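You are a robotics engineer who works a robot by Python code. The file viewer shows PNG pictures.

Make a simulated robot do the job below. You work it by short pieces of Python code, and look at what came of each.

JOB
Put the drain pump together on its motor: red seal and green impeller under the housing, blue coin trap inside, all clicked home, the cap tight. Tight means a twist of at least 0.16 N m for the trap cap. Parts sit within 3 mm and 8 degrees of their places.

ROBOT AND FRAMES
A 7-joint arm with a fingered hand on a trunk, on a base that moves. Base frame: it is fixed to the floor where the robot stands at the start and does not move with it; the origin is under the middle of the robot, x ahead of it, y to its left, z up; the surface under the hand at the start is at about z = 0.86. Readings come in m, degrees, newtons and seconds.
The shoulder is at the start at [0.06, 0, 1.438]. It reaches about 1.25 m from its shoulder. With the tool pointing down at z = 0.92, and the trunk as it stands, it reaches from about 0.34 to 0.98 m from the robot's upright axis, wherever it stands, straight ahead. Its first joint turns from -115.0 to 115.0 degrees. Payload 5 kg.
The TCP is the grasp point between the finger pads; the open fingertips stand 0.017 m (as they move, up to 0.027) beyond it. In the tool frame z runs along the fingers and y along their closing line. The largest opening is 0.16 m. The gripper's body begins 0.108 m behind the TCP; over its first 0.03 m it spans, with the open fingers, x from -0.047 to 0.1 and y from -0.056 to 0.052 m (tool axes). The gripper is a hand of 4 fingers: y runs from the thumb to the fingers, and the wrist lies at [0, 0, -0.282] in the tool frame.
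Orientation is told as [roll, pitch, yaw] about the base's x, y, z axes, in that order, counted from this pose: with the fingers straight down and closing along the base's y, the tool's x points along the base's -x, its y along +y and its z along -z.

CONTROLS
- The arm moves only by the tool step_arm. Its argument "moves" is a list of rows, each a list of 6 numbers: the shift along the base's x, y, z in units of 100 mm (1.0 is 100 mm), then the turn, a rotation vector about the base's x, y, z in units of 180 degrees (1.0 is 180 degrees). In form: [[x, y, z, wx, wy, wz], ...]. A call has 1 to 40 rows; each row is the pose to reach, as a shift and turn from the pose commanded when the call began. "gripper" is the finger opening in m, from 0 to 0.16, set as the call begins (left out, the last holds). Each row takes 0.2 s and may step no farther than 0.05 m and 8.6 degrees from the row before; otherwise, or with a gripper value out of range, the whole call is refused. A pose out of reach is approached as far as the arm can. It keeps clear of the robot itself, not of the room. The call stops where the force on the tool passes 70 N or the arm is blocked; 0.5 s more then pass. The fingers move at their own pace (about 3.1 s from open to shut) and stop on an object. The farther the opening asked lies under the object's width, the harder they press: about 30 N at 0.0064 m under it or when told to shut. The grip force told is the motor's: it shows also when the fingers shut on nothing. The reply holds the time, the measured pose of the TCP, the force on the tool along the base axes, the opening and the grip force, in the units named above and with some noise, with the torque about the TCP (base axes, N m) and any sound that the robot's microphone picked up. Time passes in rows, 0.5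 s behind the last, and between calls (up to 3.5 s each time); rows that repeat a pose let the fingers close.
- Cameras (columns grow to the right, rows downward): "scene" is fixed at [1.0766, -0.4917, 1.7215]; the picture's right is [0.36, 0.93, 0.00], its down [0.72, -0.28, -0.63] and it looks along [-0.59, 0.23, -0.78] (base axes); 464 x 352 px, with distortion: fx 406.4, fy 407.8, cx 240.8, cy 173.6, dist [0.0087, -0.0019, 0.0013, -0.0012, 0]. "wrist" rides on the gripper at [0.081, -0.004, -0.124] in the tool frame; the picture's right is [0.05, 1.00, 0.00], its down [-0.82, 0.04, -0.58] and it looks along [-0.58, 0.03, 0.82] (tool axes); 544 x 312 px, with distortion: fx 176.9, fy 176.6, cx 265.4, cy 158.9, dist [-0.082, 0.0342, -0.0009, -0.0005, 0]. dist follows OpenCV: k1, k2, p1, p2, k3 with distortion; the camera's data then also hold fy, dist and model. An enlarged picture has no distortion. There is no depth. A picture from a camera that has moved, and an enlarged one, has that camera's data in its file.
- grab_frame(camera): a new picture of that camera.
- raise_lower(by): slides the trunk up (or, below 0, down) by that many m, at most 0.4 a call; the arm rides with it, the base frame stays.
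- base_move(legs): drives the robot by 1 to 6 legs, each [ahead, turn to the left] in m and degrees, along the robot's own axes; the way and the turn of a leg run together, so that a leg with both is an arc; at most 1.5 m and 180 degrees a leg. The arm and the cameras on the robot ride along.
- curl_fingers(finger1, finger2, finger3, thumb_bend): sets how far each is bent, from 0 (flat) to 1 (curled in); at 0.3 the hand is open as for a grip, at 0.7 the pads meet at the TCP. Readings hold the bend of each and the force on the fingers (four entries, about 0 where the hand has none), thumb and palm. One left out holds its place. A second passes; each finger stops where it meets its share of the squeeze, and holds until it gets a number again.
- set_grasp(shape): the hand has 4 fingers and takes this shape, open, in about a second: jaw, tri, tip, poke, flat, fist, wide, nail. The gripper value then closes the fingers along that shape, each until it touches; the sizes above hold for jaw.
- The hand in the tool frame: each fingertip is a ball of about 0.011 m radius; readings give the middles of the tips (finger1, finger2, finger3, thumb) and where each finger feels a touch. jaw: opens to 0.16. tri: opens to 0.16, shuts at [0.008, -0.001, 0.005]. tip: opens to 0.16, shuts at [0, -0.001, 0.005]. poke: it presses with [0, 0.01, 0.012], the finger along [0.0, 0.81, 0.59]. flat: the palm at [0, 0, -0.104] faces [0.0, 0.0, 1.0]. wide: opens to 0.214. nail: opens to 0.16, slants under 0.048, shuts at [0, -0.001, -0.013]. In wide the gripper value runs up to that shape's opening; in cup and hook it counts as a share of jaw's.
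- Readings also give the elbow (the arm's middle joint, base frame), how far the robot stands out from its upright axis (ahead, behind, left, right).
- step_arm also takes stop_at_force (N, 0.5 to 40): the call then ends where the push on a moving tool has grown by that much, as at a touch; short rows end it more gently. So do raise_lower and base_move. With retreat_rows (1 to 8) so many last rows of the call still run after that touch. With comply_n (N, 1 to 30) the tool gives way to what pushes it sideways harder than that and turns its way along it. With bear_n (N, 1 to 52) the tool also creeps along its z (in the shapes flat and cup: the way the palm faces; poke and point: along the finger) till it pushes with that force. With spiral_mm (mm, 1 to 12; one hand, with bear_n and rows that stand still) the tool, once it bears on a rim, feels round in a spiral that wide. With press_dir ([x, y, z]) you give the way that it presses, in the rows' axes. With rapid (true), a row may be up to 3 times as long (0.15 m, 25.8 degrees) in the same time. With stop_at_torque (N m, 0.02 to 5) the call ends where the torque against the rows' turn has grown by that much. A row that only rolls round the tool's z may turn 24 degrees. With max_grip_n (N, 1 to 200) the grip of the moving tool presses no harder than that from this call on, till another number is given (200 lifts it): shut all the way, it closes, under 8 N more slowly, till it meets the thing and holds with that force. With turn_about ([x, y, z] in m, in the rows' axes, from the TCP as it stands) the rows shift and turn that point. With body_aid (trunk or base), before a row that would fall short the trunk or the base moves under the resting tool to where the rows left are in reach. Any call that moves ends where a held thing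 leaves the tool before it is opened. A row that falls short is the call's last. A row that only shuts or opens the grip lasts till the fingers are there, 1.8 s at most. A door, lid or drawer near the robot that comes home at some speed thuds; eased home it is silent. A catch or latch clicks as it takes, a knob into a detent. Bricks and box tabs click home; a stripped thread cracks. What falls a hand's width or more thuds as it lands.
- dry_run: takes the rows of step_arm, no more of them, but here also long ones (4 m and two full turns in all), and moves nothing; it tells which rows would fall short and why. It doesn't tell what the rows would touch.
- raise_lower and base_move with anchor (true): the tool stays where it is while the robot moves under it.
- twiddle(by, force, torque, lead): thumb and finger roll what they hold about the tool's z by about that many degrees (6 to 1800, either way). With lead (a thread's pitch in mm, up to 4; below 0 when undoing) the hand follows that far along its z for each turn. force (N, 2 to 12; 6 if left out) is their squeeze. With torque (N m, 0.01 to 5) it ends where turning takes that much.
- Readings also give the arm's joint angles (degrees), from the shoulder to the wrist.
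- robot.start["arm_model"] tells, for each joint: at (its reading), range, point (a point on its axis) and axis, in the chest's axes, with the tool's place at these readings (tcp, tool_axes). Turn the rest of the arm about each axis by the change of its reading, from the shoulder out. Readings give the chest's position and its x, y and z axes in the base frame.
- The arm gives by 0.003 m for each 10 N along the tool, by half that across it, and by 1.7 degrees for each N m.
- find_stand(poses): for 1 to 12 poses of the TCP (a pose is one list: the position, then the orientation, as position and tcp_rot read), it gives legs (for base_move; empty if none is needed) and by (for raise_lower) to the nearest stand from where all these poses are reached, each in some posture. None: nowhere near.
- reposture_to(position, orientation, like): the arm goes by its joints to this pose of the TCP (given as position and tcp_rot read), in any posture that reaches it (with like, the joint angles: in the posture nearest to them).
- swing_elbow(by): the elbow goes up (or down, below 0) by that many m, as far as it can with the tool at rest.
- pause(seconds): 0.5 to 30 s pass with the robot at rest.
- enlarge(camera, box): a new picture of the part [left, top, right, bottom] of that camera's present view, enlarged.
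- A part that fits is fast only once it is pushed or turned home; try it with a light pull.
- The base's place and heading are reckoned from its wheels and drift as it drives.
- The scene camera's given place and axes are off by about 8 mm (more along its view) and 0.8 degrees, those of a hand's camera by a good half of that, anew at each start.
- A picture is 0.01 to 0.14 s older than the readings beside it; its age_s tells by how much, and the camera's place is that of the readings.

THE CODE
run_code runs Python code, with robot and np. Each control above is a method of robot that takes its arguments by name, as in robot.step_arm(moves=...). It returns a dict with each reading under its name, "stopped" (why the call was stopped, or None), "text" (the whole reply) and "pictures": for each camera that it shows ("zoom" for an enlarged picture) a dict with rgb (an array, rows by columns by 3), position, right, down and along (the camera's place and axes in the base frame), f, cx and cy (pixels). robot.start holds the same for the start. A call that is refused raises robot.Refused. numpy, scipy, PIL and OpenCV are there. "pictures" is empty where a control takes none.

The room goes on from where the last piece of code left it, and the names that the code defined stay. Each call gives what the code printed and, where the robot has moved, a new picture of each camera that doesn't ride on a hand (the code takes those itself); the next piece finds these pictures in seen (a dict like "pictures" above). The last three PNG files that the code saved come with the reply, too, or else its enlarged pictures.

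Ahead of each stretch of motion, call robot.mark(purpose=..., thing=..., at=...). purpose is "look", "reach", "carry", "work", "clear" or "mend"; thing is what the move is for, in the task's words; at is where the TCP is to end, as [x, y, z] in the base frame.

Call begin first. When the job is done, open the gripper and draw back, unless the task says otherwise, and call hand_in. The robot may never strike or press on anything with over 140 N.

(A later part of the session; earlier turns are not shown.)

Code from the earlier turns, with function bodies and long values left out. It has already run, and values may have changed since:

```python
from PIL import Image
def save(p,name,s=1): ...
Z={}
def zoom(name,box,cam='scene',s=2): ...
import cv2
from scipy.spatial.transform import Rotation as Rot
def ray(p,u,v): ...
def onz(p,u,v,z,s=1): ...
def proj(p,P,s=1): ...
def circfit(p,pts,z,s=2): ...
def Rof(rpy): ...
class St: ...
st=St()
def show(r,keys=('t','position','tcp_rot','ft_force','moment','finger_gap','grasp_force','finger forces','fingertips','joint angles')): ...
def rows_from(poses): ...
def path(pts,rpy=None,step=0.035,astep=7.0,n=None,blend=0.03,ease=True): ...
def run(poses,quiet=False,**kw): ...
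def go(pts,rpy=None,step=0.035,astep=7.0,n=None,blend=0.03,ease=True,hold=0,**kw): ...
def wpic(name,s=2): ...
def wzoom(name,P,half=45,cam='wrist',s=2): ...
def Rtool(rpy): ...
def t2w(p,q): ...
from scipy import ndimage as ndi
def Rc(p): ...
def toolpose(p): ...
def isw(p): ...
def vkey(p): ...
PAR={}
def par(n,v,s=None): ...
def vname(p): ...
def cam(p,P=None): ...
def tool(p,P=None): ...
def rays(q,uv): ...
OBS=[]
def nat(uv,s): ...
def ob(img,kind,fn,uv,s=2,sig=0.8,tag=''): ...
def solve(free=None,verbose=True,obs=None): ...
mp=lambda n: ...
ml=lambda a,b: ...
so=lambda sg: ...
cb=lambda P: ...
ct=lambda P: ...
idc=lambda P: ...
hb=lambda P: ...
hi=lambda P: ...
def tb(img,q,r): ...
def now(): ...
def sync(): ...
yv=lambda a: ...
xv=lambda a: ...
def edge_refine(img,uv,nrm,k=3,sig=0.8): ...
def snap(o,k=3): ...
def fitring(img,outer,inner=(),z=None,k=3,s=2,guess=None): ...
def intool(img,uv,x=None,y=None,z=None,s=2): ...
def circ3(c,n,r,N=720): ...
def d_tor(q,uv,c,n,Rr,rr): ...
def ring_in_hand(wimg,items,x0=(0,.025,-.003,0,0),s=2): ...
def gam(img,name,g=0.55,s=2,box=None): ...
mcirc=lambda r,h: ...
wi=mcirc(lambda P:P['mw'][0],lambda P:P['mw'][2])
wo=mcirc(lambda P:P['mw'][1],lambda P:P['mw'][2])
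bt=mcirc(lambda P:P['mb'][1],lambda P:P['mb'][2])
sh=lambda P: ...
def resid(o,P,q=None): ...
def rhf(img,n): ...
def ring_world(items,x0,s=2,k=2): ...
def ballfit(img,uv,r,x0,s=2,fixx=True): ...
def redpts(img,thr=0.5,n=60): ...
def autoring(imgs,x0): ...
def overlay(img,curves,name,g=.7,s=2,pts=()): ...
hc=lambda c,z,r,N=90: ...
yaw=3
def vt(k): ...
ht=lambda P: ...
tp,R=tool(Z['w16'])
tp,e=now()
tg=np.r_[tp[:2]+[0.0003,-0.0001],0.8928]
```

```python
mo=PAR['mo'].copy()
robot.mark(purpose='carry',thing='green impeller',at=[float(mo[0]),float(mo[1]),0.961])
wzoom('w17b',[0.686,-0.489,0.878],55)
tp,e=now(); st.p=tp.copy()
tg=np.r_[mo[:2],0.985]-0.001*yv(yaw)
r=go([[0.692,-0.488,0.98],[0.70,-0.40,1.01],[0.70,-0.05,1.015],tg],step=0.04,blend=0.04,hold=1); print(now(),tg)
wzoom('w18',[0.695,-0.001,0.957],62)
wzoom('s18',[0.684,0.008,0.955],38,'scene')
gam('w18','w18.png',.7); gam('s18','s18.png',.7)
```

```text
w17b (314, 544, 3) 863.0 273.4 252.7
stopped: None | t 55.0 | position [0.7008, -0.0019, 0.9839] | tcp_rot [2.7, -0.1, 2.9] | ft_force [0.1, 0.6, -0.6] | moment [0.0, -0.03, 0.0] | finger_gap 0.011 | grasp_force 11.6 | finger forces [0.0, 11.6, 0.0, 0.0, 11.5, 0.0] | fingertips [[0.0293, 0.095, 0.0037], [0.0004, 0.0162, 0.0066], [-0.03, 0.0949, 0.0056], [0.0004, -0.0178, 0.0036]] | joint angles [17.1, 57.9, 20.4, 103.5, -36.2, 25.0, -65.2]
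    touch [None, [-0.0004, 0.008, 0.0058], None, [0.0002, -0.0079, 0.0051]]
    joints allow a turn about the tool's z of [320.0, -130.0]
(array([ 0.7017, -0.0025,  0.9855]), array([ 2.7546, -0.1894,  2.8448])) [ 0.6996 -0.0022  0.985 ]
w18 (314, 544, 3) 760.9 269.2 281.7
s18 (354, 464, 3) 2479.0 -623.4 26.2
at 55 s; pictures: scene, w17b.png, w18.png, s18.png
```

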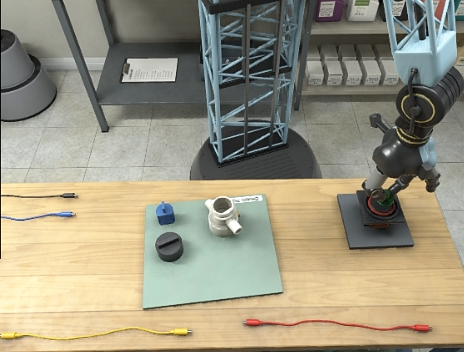

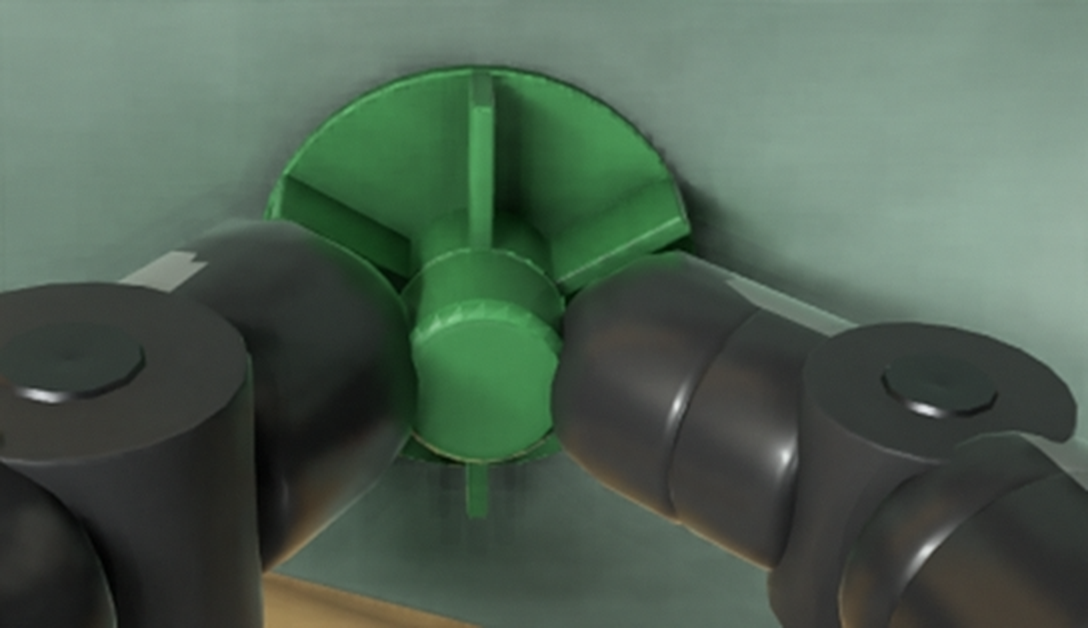

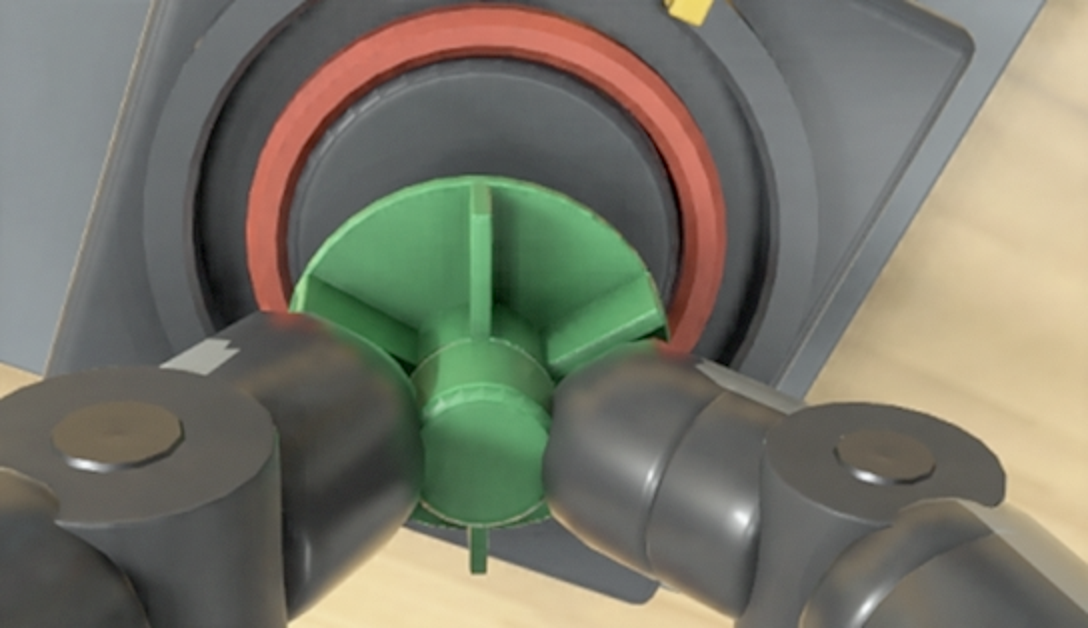

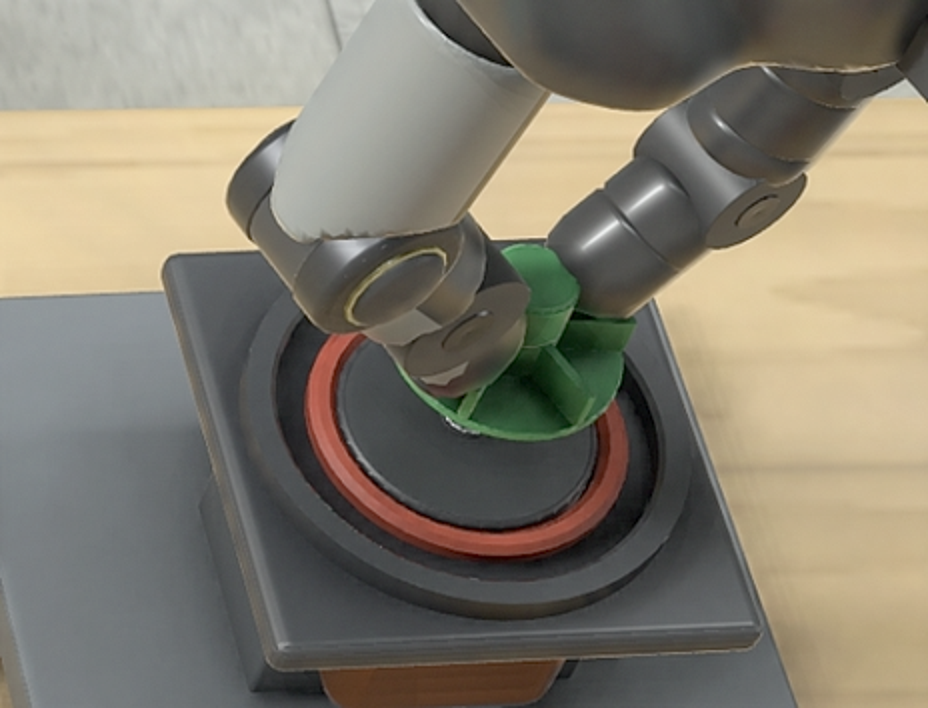

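```python
def body(P,n):
    x=P[n]; return x[:3],Rot.from_euler('zxy',[x[5],x[3],x[4]]).as_matrix()
def bpt(n,fq): 
    def f(P):
        c,R=body(P,n); return c+R@np.array(fq(P))
    return f
def bcirc(n,fr,fh):
    def f(P):
        c,R=body(P,n); return c+R[:,2]*fh(P),R,fr(P)
    return f
_res2=resid
def resid(o,P,q=None):
    if o['kind']=='c3':
        q=q or cam(Z[o['img']],P); c,R,r=o['fn'](P); O=R.T@(q['position']-c); d=rays(q,o['uv'])@R
        X=O+d*((-O[2])/d[:,2])[:,None]; v=X[:,:2]; rr=np.linalg.norm(v,axis=1); n=np.c_[v/rr[:,None],np.zeros(len(v))]
        t=np.c_[-n[:,1],n[:,0],np.zeros(len(v))]; m=np.cross(t,d); m/=np.linalg.norm(m,axis=1)[:,None]
        return (rr-r)*np.abs((m*n).sum(1))*q['f']/np.linalg.norm(X-O,axis=1)
    return _res2(o,P,q)
def impobs(n,img,vanes={},disc=(),hub=(),sig=1.2):
    for k,uv in vanes.items(): ob(img,'pt',bpt(n,lambda P,k=k:np.r_[P['im2'][2]*xv(60*k)[:2],P['im2'][0]]),uv,sig=sig*1.3,tag='v%d'%k)
    if len(disc): ob(img,'c3',bcirc(n,lambda P:P['imp'][2],lambda P:.0003),disc,sig=sig,tag='disc')
    if len(hub): ob(img,'c3',bcirc(n,lambda P:P['im2'][4],lambda P:P['im2'][1]),hub,sig=sig*1.3,tag='hub')
n0=len(OBS); par('I18',[.701,-.001,.963,0,0,.04],[.02,.02,.02,.2,.2,.3])
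ob('w18','circ',wi,[(182,215),(205,110),(260,30),(780,235),(765,130),(725,55),(200,305),(765,320)],sig=1.5,tag='wi')
ob('w18','circ',wo,[(144,215),(165,100),(819,235),(800,115)],sig=1.5,tag='wo')
for o in OBS[n0:]: snap(o,2)
ob('w18','circ',bt,[(490,73),(370,110),(610,112),(300,220),(668,220)],sig=1.5,tag='bt')
impobs('I18','w18',{3:(481,215),0:(478,573),2:(661,318)},[(480,176),(380,200),(300,282),(580,202),(650,270)],[(484,402),(484,522),(440,420),(528,420)])
impobs('I18','s18',{0:(590,398),1:(636,321)},[(540,440),(460,424),(410,385),(600,417)],[(540,247),(578,283),(548,308)],sig=1)
solve(free=['I18',vname(Z['w18'])],obs=OBS[n0:])
c,R=body(PAR,'I18'); print('offset',c-PAR['mo'],'tilt',np.degrees(PAR['I18'][3:]))
```

```text
I18 [ 0.7011 -0.0022  0.9619  0.011  -0.0053  0.0758] +- [ 0.2  0.2  0.3 15.8 11.8  8.6]
v14 [-0.0007 -0.0002 -0.0009 -0.      0.0002  0.    ] +- [0.2 0.1 0.3 1.  1.  1. ]
  big w18 circ wi [2.5 2.3 1.8 1.7 0.3 1.9 1.  3. ]
  big w18 circ bt [-3.9 -3.5 -0.7 -1.1 -1. ]
offset [ 0.0016 -0.001   0.032 ] tilt [ 0.6319 -0.3056  4.3416]
at 55 s; pictures: none, as the robot has not moved
```

```python
tp,e=now(); st.p=tp.copy()
tg=tp+[-0.0016,0.001,-0.0115]
r=go([tg],[2.1,0,3],step=0.006,hold=1); print(now(),tg)
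wzoom('w19',[0.692,-0.001,0.95],62)
wzoom('s19',[0.684,0.008,0.95],38,'scene')
gam('w19','w19.png',.7); gam('s19','s19.png',.7)
```

```text
stopped: None | t 55.9 | position [0.6981, -0.0024, 0.9753] | tcp_rot [2.1, -0.2, 2.9] | ft_force [0.0, 0.1, -0.1] | moment [0.03, 0.01, 0.04] | finger_gap 0.011 | grasp_force 11.5 | finger forces [0.1, 11.6, 0.1, 0.0, 11.5, 0.0] | fingertips [[0.0293, 0.095, 0.0037], [0.0004, 0.0162, 0.0066], [-0.03, 0.0949, 0.0056], [0.0004, -0.0178, 0.0036]] | joint angles [15.8, 58.5, 18.9, 103.6, -36.9, 23.6, -64.0]
    touch [None, [0.0008, 0.0075, 0.0056], None, [-0.0001, -0.0084, 0.0048]]
    joints allow a turn about the tool's z of [320.0, -130.0]
(array([ 0.6997, -0.0021,  0.9752]), array([ 2.2587, -0.2647,  2.7819])) [ 0.7001 -0.0015  0.974 ]
w19 (314, 544, 3) 760.9 269.2 281.7
s19 (354, 464, 3) 2479.0 -617.2 17.1
at 56 s; pictures: scene, w19.png, s19.png
```

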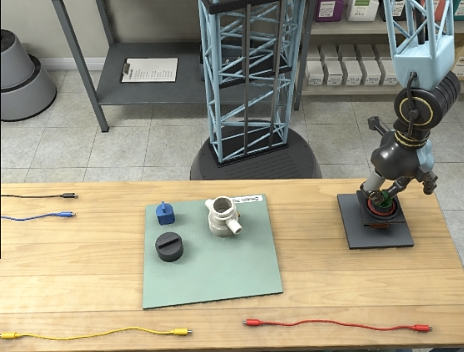

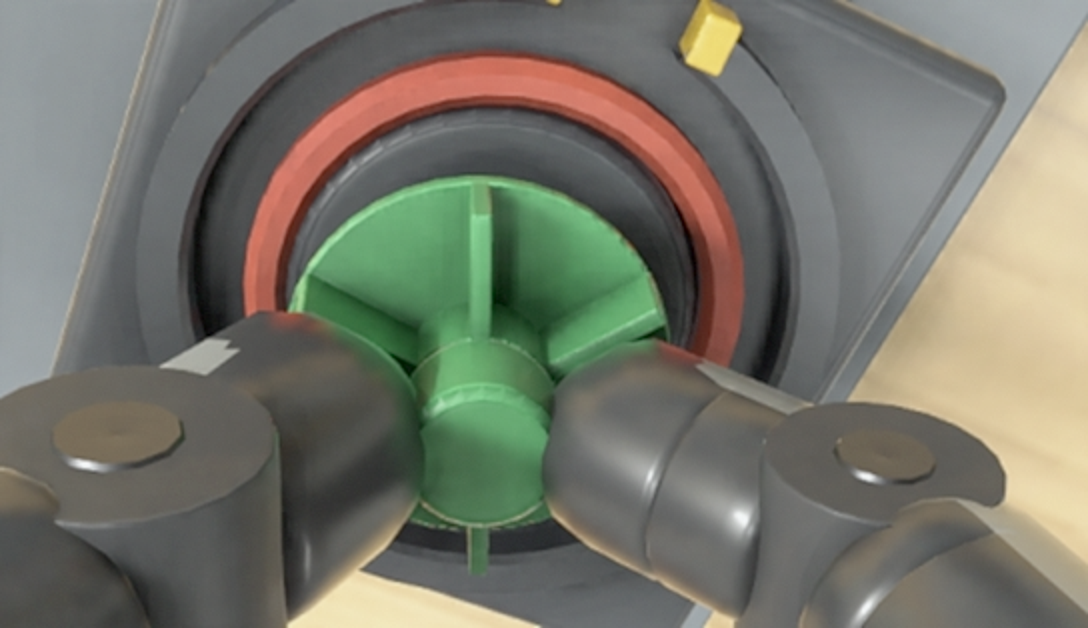

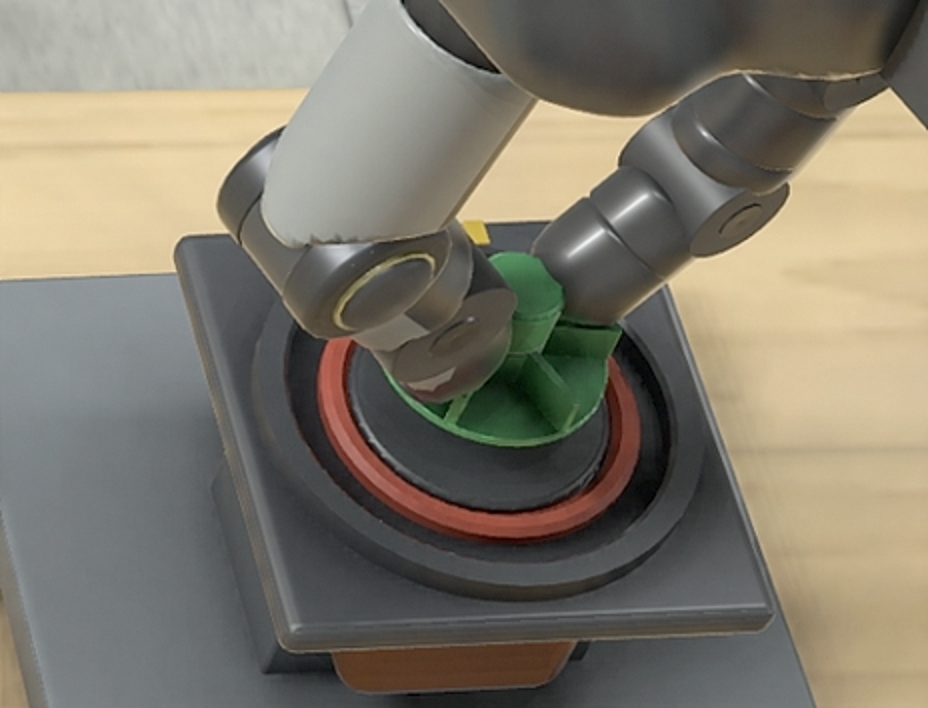

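```python
n0=len(OBS); par('I19',[.6995,-.001,.951,0,0,.07],[.02,.02,.02,.03,.03,.3])
ob('w19','circ',wi,[(178,270),(200,165),(270,70),(370,15),(800,285),(785,175),(740,90),(790,365)],sig=1.5,tag='wi')
ob('w19','circ',wo,[(136,270),(160,160),(840,285),(825,170)],sig=1.5,tag='wo')
for o in OBS[n0:]: snap(o,2)
ob('w19','pt',lambda P:P['Y2'],(710,50),sig=1.5)
impobs('I19','w19',{3:(481,215),0:(478,573),2:(661,318)},[(480,176),(380,200),(300,282),(580,202),(650,270)],[(484,402),(484,522),(440,420),(528,420)])
impobs('I19','s19',{0:(573,405),1:(619,328)},[(522,447),(445,431),(397,393),(585,423)],[(523,254),(562,290),(531,315)],sig=1)
for o in OBS[n0:]:
    if o['tag']=='disc': snap(o,1.5)
solve(free=['I19',vname(Z['w19'])],obs=OBS[n0:])
c,R=body(PAR,'I19'); print('offset',c-PAR['mo'],'tilt',np.degrees(PAR['I19'][3:]))
```

```text
I19 [ 0.6989 -0.0031  0.9515 -0.0001 -0.0038  0.0717] +- [ 0.2  0.2  0.3 14.1 11.1  8.7]
v15 [-0.0009 -0.0012 -0.0011 -0.0002  0.0001  0.    ] +- [0.2 0.1 0.3 1.  1.  1. ]
  big w19 circ wi [ 2.7  0.8  1.  -2.5  1.8  2.7  4.6  5.1]
  big w19 pt  [ 1.9 -6.2]
offset [-0.0006 -0.0019  0.0216] tilt [-0.0052 -0.2178  4.1075]
at 56 s; pictures: none, as the robot has not moved
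```

```python
def rel(d,rpy=None,n=2,hold=0,**kw):
    base=st.p.copy(); rp=st.rpy.copy() if rpy is None else np.array(rpy,float)
    ps=[(base+np.array(d)*(i+1)/n, st.rpy+(rp-st.rpy)*(i+1)/n) for i in range(n)]
    return run(ps+[ps[-1]]*hold,**kw)
r=rel([0.0006,0.0019,-0.002]); print(now())
def same(name,ref):
    z=Z[ref]; r=robot.enlarge(camera=z['cam'],box=z['box'])['pictures']['zoom']; r['cam']=z['cam']; r['box']=z['box']; Z[name]=r; gam(name,name+'.png',.7); return r
def zoom(name,box,cam='scene',s=2):
    r=robot.enlarge(camera=cam,box=box); z=r['pictures']['zoom']; z['box']=box; z['cam']=cam; Z[name]=z; save(z,name+'.png',s); return z
wzoom('w20',[0.692,-0.001,0.95],62)
wzoom('s20',[0.684,0.008,0.95],38,'scene')
gam('w20','w20.png',.7); gam('s20','s20.png',.7)
for k in('w19','w20','s19','s20'): print(k,Z[k]['f'],Z[k]['cx'],Z[k]['cy'])
```

```text
stopped: None | t 56.6 | position [0.6994, 0.0007, 0.9732] | tcp_rot [2.1, -0.2, 2.9] | ft_force [-0.2, 0.9, -0.3] | moment [0.0, 0.01, -0.02] | finger_gap 0.011 | grasp_force 11.7 | finger forces [0.0, 11.6, 0.0, 0.1, 11.6, 0.0] | fingertips [[0.0293, 0.095, 0.0037], [0.0004, 0.0162, 0.0066], [-0.03, 0.0949, 0.0056], [0.0004, -0.0178, 0.0036]] | joint angles [15.6, 58.7, 18.8, 103.4, -36.9, 23.6, -63.9]
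    touch [None, [0.0002, 0.008, 0.0059], None, [-0.0004, -0.0078, 0.0047]]
    joints allow a turn about the tool's z of [320.0, -130.0]
(array([ 0.7005, -0.    ,  0.9734]), array([ 2.1664, -0.4224,  2.8126]))
w19 760.9 269.2 281.7
w20 760.9 278.1 281.4
s19 2479.0 -617.2 17.1
s20 2479.0 -617.2 17.1
at 57 s; pictures: scene, w20.png, s20.png
```

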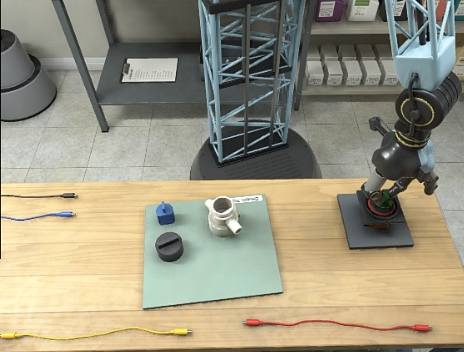

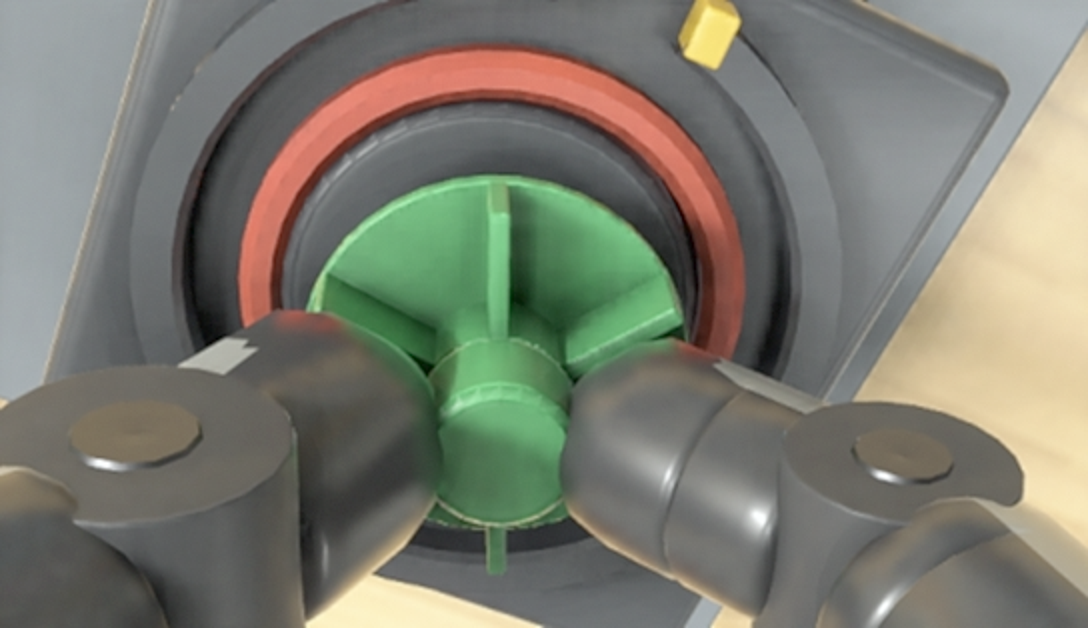

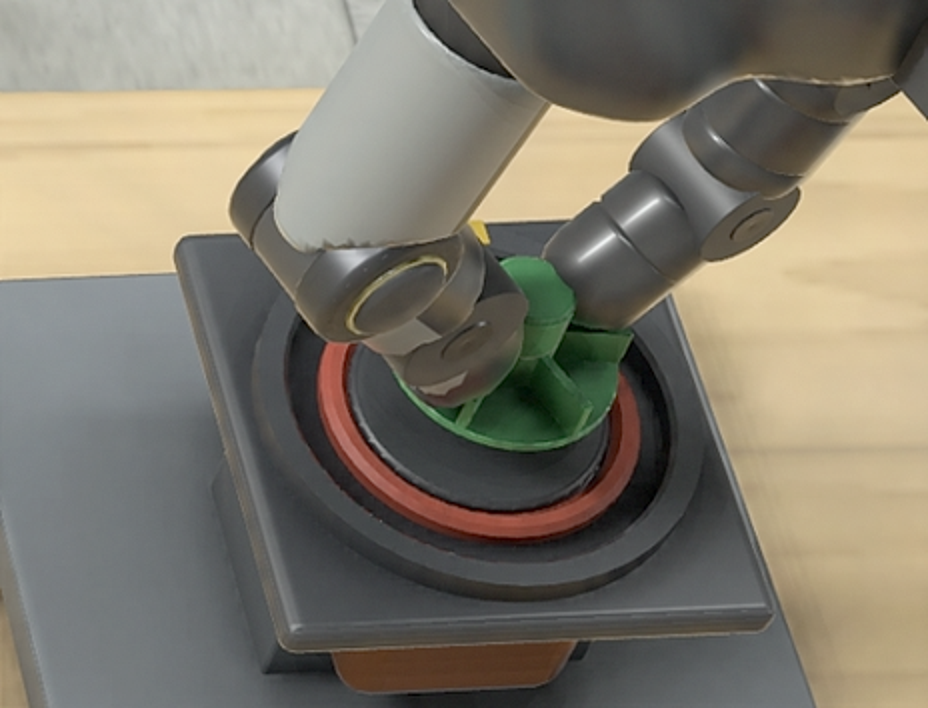

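```python
n0=len(OBS); par('I20',[.6995,-.001,.9495,0,0,.07],[.02,.02,.02,.03,.03,.3])
ob('w20','circ',wi,[(172,265),(196,160),(266,65),(366,10),(802,280),(787,170),(742,85),(792,360)],sig=1.5,tag='wi')
ob('w20','circ',wo,[(130,265),(154,155),(843,280),(827,165)],sig=1.5,tag='wo')
for o in OBS[n0:]: snap(o,2)
sh_=lambda L,d:[(u+d[0],v+d[1]) for u,v in L]
d=(17.8,-0.6)
impobs('I20','w20',{k:(u+d[0],v+d[1]) for k,(u,v) in {3:(481,215),0:(478,573),2:(661,318)}.items()},sh_([(480,176),(380,200),(300,282),(580,202),(650,270)],d),sh_([(484,402),(484,522),(440,420),(528,420)],d))
d=(12,4)
impobs('I20','s20',{0:(585,409),1:(631,333)},sh_([(522,447),(445,431),(397,393),(585,423)],d),sh_([(523,254),(562,290),(531,315)],d),sig=1)
for o in OBS[n0:]:
    if o['tag']=='disc': snap(o,1.5)
solve(free=['I20',vname(Z['w20'])],obs=OBS[n0:])
c,R=body(PAR,'I20'); print('offset',c-PAR['mo'],'tilt',np.degrees(PAR['I20'][3:]))
```

```text
I20 [ 0.7    -0.0009  0.9503 -0.0031 -0.0089  0.0722] +- [ 0.2  0.2  0.3 14.  11.   8.7]
v16 [-0.0006 -0.001  -0.0008 -0.0001  0.0001 -0.    ] +- [0.2 0.1 0.3 1.  1.  1. ]
  big w20 circ wi [ 4.   1.6 -1.  -2.8  0.6  1.8  3.6  2.4]
offset [0.0005 0.0003 0.0204] tilt [-0.1774 -0.5076  4.1371]
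at 57 s; pictures: none, as the robot has not moved
```

```python
robot.mark(purpose='work',thing='green impeller',at=[0.70,-0.001,0.960])
b=st.p.copy()
r=run([(b+[-0.0004,-0.0003,-z],st.rpy) for z in (.0015,.003,.005,.0075,.010,.0125,.014)],stop_at_force=4); print(now())
same('w21','w20'); same('s21','s20');
```

```text
stopped: stopped in row 4: the force on the tool changed by as much as was asked; the commanded pose now lies on the row's line, as far along as the tool got | t 57.8 | position [0.7006, 0.0004, 0.9701] | tcp_rot [2.1, -0.2, 2.9] | ft_force [-0.2, -0.5, -0.5] | moment [0.04, -0.01, -0.02] | finger_gap 0.011 | grasp_force 11.8 | finger forces [0.0, 12.2, 0.0, 0.0, 12.9, 0.0] | fingertips [[0.0293, 0.095, 0.0037], [0.0004, 0.0162, 0.0066], [-0.03, 0.0949, 0.0056], [0.0004, -0.0178, 0.0036]] | joint angles [15.5, 58.9, 18.7, 103.3, -37.0, 23.4, -63.8]
    touch [None, [-0.0006, 0.008, 0.006], None, [0.0008, -0.0074, 0.0054]]
    joints allow a turn about the tool's z of [320.0, -130.0]
    stopped in row 4 the force on the tool changed by as much as was asked; the commanded pose now lies on the row's line, as far along as the tool got
(array([ 0.6998, -0.0001,  0.9699]), array([ 2.167 , -0.4706,  2.917 ]))
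at 58 s; pictures: scene, w21.png, s21.png
```

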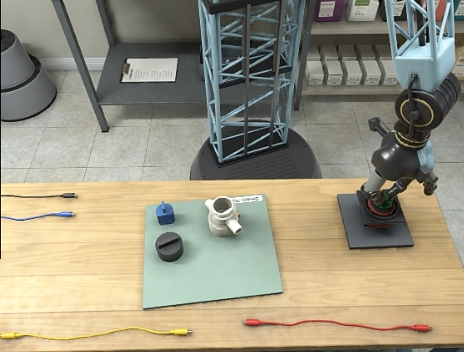

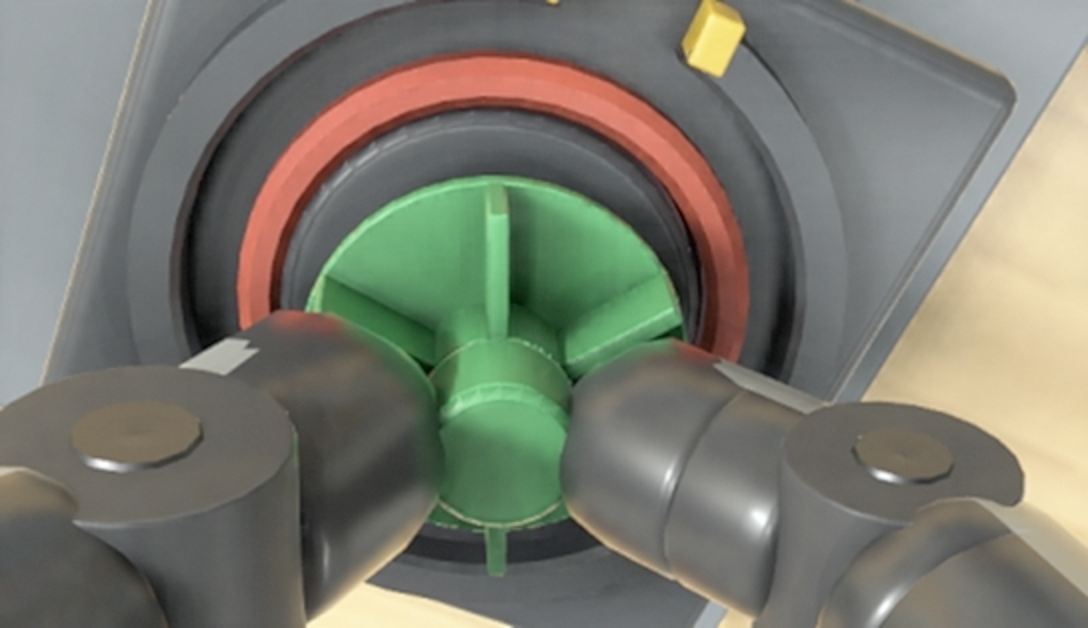

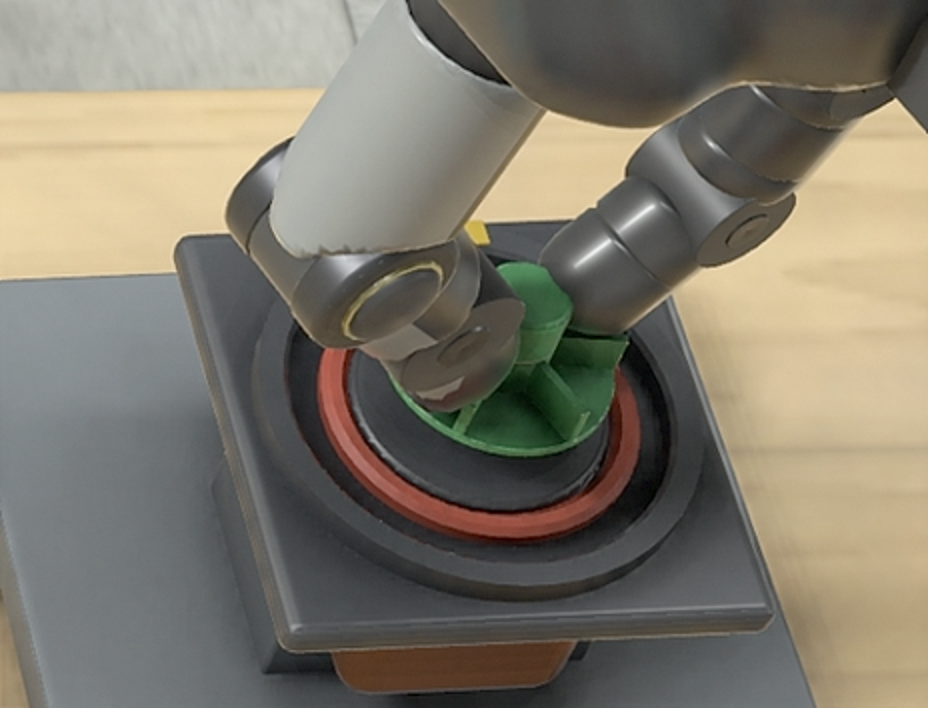

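```python
r=run([(st.p.copy(),st.rpy)]*5,bear_n=12,spiral_mm=2,press_dir=[0,0,-1]); print(now())
same('w22','w20'); same('s22','s20');
```

```text
stopped: stopped in row 5: it sank and bears again, or is held from two sides; the commanded pose is now the measured one | t 60.3 | position [0.6998, -0.0016, 0.9625] | tcp_rot [2.5, 0.3, 3.5] | ft_force [0.1, -1.6, 1.9] | moment [-0.03, 0.01, -0.01] | finger_gap 0.0121 | grasp_force 11.4 | finger forces [0.0, 12.8, 0.0, 0.0, 13.6, 0.0] | fingertips [[0.0293, 0.095, 0.0037], [0.0004, 0.0162, 0.0066], [-0.03, 0.0949, 0.0056], [0.0004, -0.0178, 0.0036]] | joint angles [16.0, 60.2, 19.2, 102.3, -37.1, 24.1, -64.9]
    mean force [0.73, -1.19, 4.7]
    touch [None, [0.0, 0.0087, 0.0055], None, [0.0006, -0.0074, 0.0037]]
    joints allow a turn about the tool's z of [320.0, -130.0]
    the tool went since the first touch [0.0004, -0.0005, -0.0011]
    heard snap
    stopped in row 5 it sank and bears again, or is held from two sides; the commanded pose is now the measured one
(array([ 0.6983, -0.0015,  0.9613]), array([2.5477, 0.1354, 3.4686]))
at 60 s; pictures: scene, w22.png, s22.png
```

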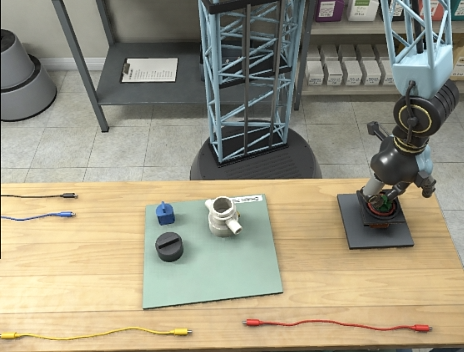

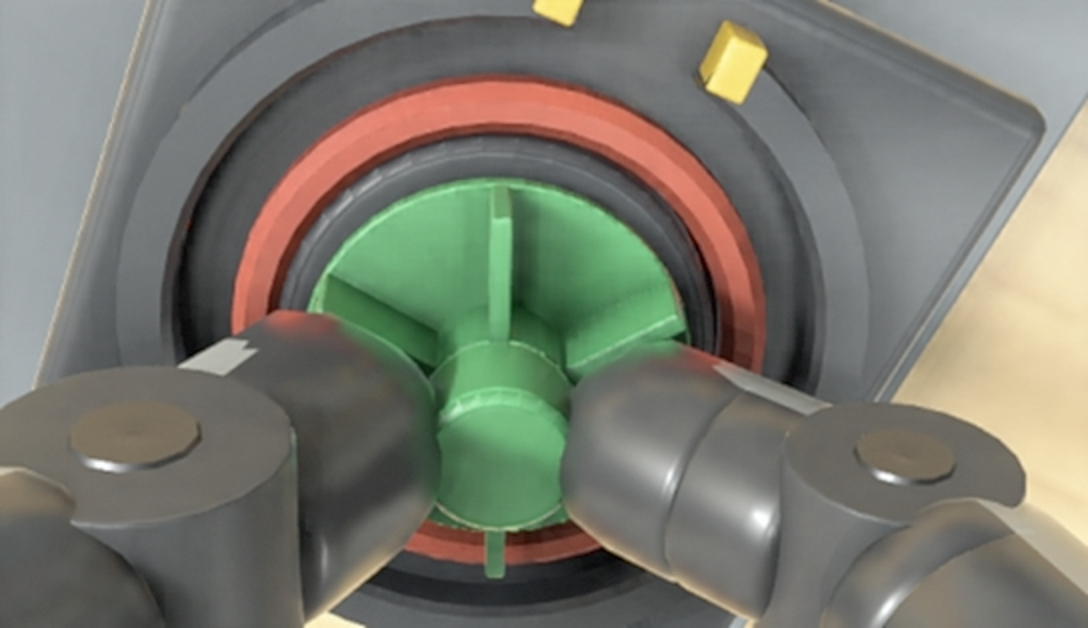

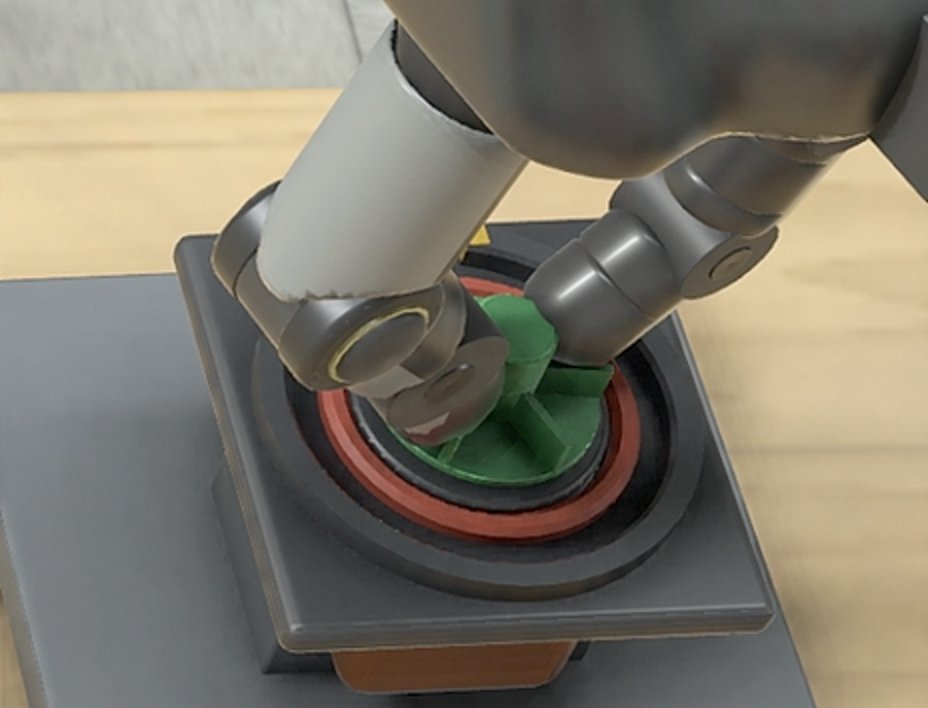

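```python
def big(img):
    z=Z[img]; return z
def crop_to(img,ref,s=4,box=(250,170,620,470)):
    a,b=Z[img],Z[ref]; k=b['f']/a['f']
    Mx=np.array([[k,0,b['cx']-k*a['cx']],[0,k,b['cy']-k*a['cy']]])
    Mx=np.r_[Mx,[[0,0,1]]]; T=np.array([[s,0,-box[0]*s/2+ (s-1)/2],[0,s,-box[1]*s/2+(s-1)/2],[0,0,1]])
    return cv2.warpAffine(a['rgb'].astype(np.uint8),(T@Mx)[:2],((box[2]-box[0])*s//2,(box[3]-box[1])*s//2),flags=cv2.INTER_CUBIC)
def redness(I): I=I.astype(float); return (I[...,0]-I[...,1])/(I.sum(2)/3+8)
ims={k:crop_to(k,'s16s') for k in('s12','s13','s14','s15','s16m','s16s','s18','s22')}
for k,I in ims.items():
    m=ndi.gaussian_filter(redness(I),1.5)>0.4
    bot=[np.nonzero(m[:,u])[0].max() for u in (330,380,430,480,530)]; rt=[np.nonzero(m[v])[0].max() if m[v].any() else -1 for v in (380,420,460)]
    print(k,bot,rt)
G=lambda I:(255*(I/255.)**.6).astype(np.uint8)
Image.fromarray(np.hstack([G(crop_to('motor','s16s')),G(ims['s16s'])])).save('a.png')
gam('w16m','b.png',.6,3,(250,50,1300,800))
```

```text
s12 [np.int64(570), np.int64(577), np.int64(580), np.int64(580), np.int64(567)] [np.int64(682), np.int64(674), np.int64(657)]
s13 [np.int64(570), np.int64(578), np.int64(579), np.int64(578), np.int64(565)] [np.int64(684), np.int64(675), np.int64(658)]
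s14 [np.int64(571), np.int64(578), np.int64(580), np.int64(579), np.int64(568)] [np.int64(683), np.int64(675), np.int64(659)]
s15 [np.int64(572), np.int64(578), np.int64(582), np.int64(581), np.int64(570)] [np.int64(691), np.int64(681), np.int64(664)]
s16m [np.int64(565), np.int64(574), np.int64(576), np.int64(574), np.int64(567)] [np.int64(695), np.int64(682), np.int64(663)]
s16s [np.int64(563), np.int64(572), np.int64(575), np.int64(571), np.int64(561)] [np.int64(691), np.int64(682), np.int64(664)]
s18 [np.int64(566), np.int64(574), np.int64(577), np.int64(574), np.int64(566)] [np.int64(692), np.int64(685), np.int64(667)]
s22 [np.int64(566), np.int64(574), np.int64(575), np.int64(575), np.int64(566)] [np.int64(692), np.int64(685), np.int64(667)]
at 60 s; pictures: a.png, b.png
```

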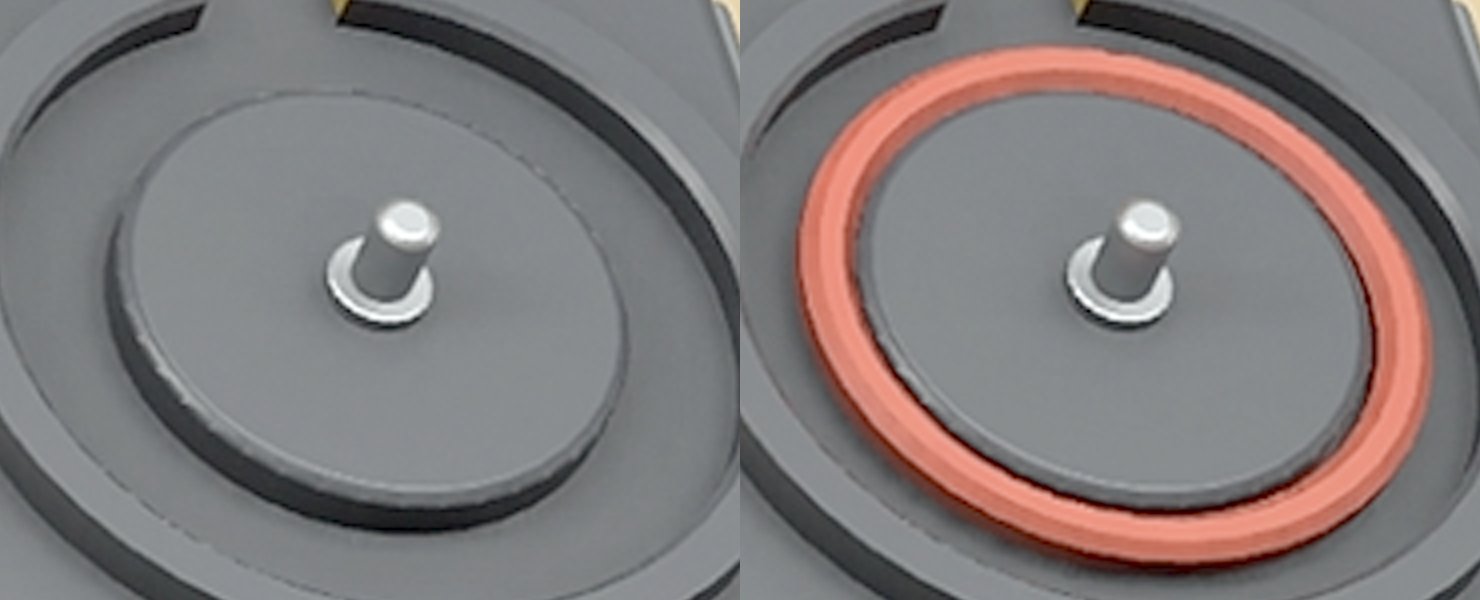

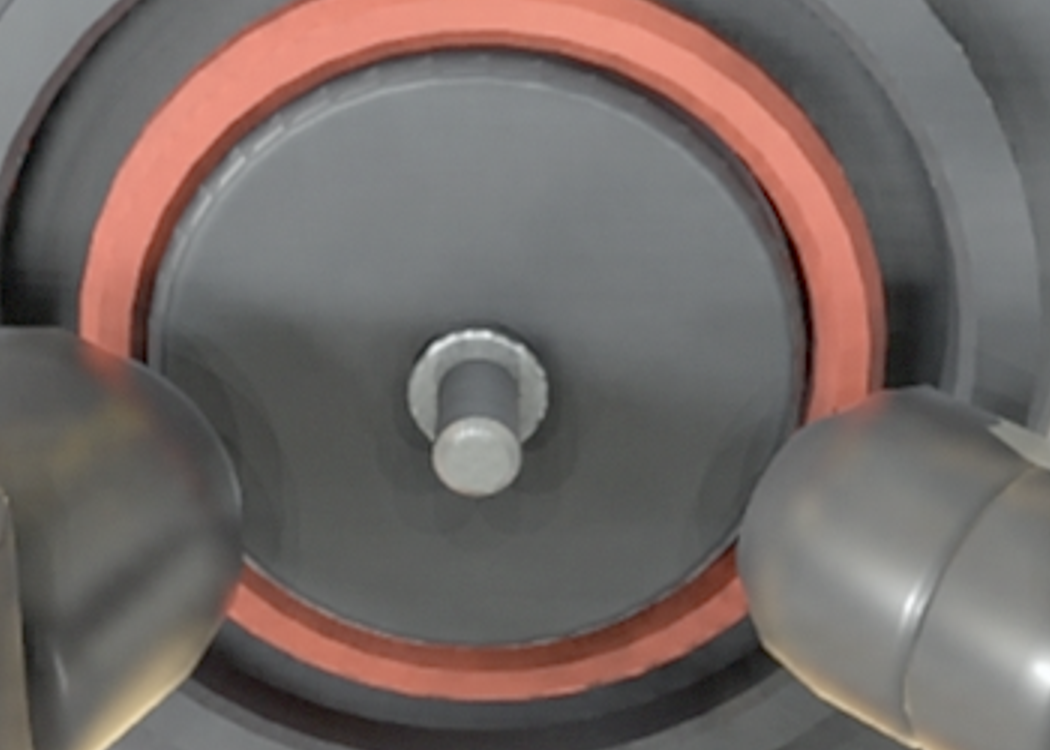

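```python
b=st.p.copy(); print(b)
r=run([(b+[0,0,z],st.rpy) for z in (.0008,.0016,.0022,.0022,.0022)],stop_at_force=6); print(now())
same('w23','w20'); same('s23','s20');
```

```text
[ 0.6998 -0.0016  0.9625]
stopped: None | t 61.4 | position [0.6998, -0.0016, 0.963] | tcp_rot [2.5, 0.3, 3.5] | ft_force [-0.5, -0.2, -2.0] | moment [0.03, 0.01, -0.01] | finger_gap 0.0118 | grasp_force 12.3 | finger forces [0.0, 12.3, 0.0, 0.0, 12.3, 0.0] | fingertips [[0.0293, 0.095, 0.0037], [0.0004, 0.0162, 0.0066], [-0.03, 0.0949, 0.0056], [0.0004, -0.0178, 0.0036]] | joint angles [16.0, 60.2, 19.2, 102.3, -37.0, 24.1, -64.9]
    mean force [0.17, 0.12, -1.36]
    touch [None, [-0.0002, 0.0076, 0.0063], None, [-0.0002, -0.0083, 0.0035]]
    joints allow a turn about the tool's z of [320.0, -130.0]
(array([ 0.6983, -0.0015,  0.9617]), array([2.5546, 0.1663, 3.4656]))
at 61 s; pictures: scene, w23.png, s23.png
```

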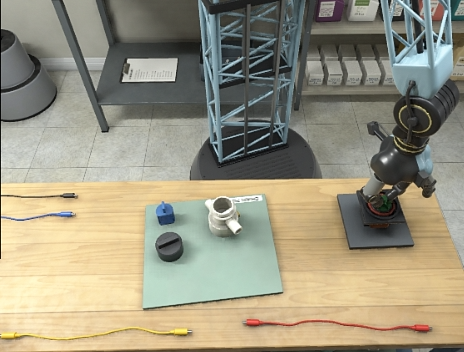

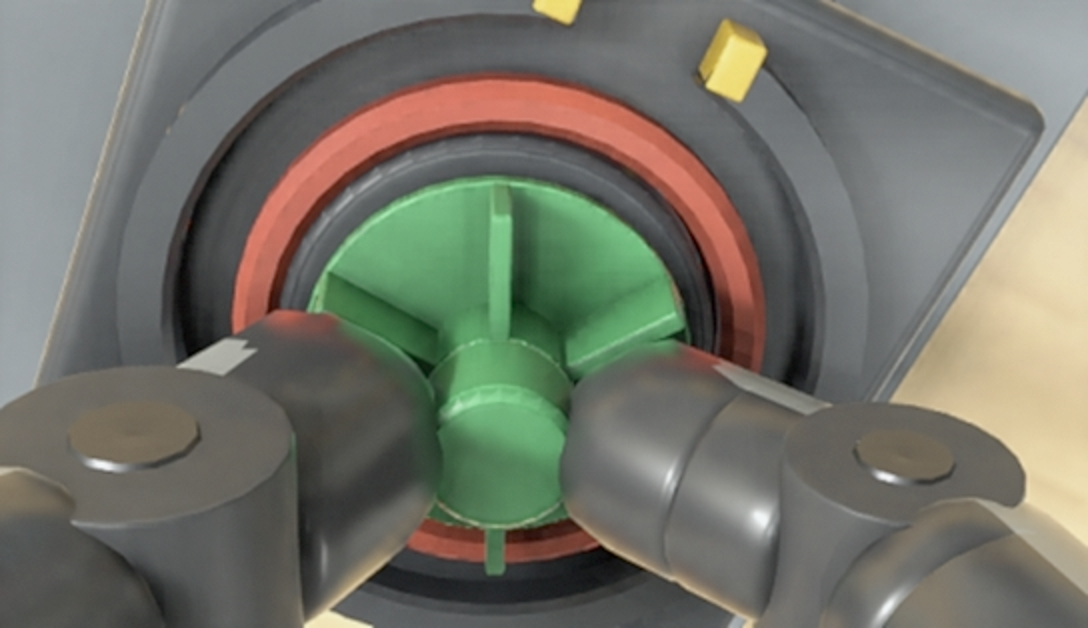

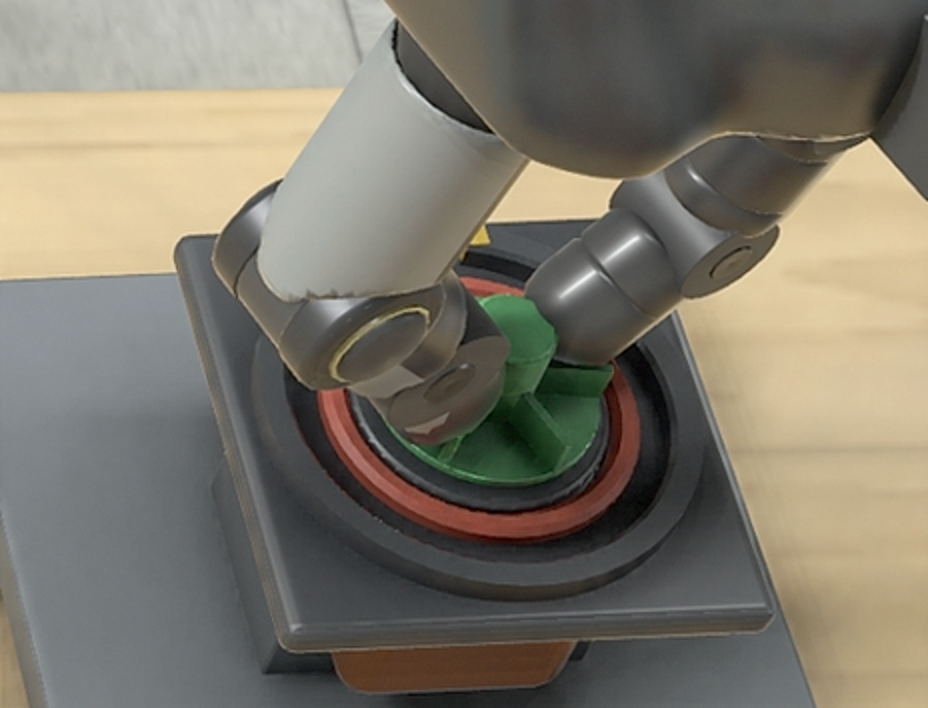

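```python
robot.mark(purpose='clear',thing='green impeller',at=[0.699,-0.002,1.0])
tp,e=now(); st.p=tp+[0,0,0.0015]; st.rpy=np.array([2.5,0,3.5])
r=run([(st.p.copy(),st.rpy)]*2+[(st.p+[0,0,z],st.rpy) for z in (.004,.014)],gripper=0.074)
hx=PAR['hou'][:2].copy(); yaw=-32
robot.mark(purpose='reach',thing='housing',at=[float(hx[0]),float(hx[1]),0.924])
tg=np.r_[hx,0.99]
r=go([[0.697,-0.01,1.02],[0.60,-0.30,1.03],tg],[1.5,0,yaw],step=0.042,blend=0.04,hold=1); print(now(),tg)
wpic('w24f')
wzoom('w24',[hx[0],hx[1],0.915],75)
zoom('s24m',[345,178,422,236]);
```

```text
stopped: None | t 64.3 | position [0.7002, -0.0009, 0.9776] | tcp_rot [2.5, 0.2, 3.6] | ft_force [0.2, 0.1, -0.8] | moment [0.0, 0.01, -0.02] | finger_gap 0.0731 | grasp_force 0.1 | finger forces [0.1, 0.0, 0.1, 0.1, 0.0, 0.0] | fingertips [[0.0301, 0.1247, -0.0147], [0.0001, 0.0468, 0.0058], [-0.0302, 0.1248, -0.0155], [-0.0008, -0.0492, 0.0044]] | joint angles [16.5, 58.7, 19.9, 103.1, -36.6, 24.9, -65.1]
    joints allow a turn about the tool's z of [320.0, -130.0]
stopped: None | t 67.5 | position [0.5883, -0.3443, 0.9901] | tcp_rot [1.5, 0.3, -32.2] | ft_force [-0.1, 1.0, 0.6] | moment [-0.01, -0.02, 0.0] | finger_gap 0.0729 | grasp_force 0.1 | finger forces [0.1, 0.0, 0.0, 0.1, 0.0, 0.1] | fingertips [[0.0301, 0.1247, -0.0147], [0.0001, 0.0468, 0.0058], [-0.0302, 0.1248, -0.0155], [-0.0008, -0.0492, 0.0044]] | joint angles [45.6, 55.9, 15.0, 105.1, -28.9, 23.0, -67.9]
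    joints allow a turn about the tool's z of [320.0, -130.0]
(array([ 0.5895, -0.3472,  0.9894]), array([  1.6247,   0.2487, -32.195 ])) [ 0.586 -0.346  0.99 ]
at 68 s; pictures: scene, w24f.png, w24.png, s24m.png
```

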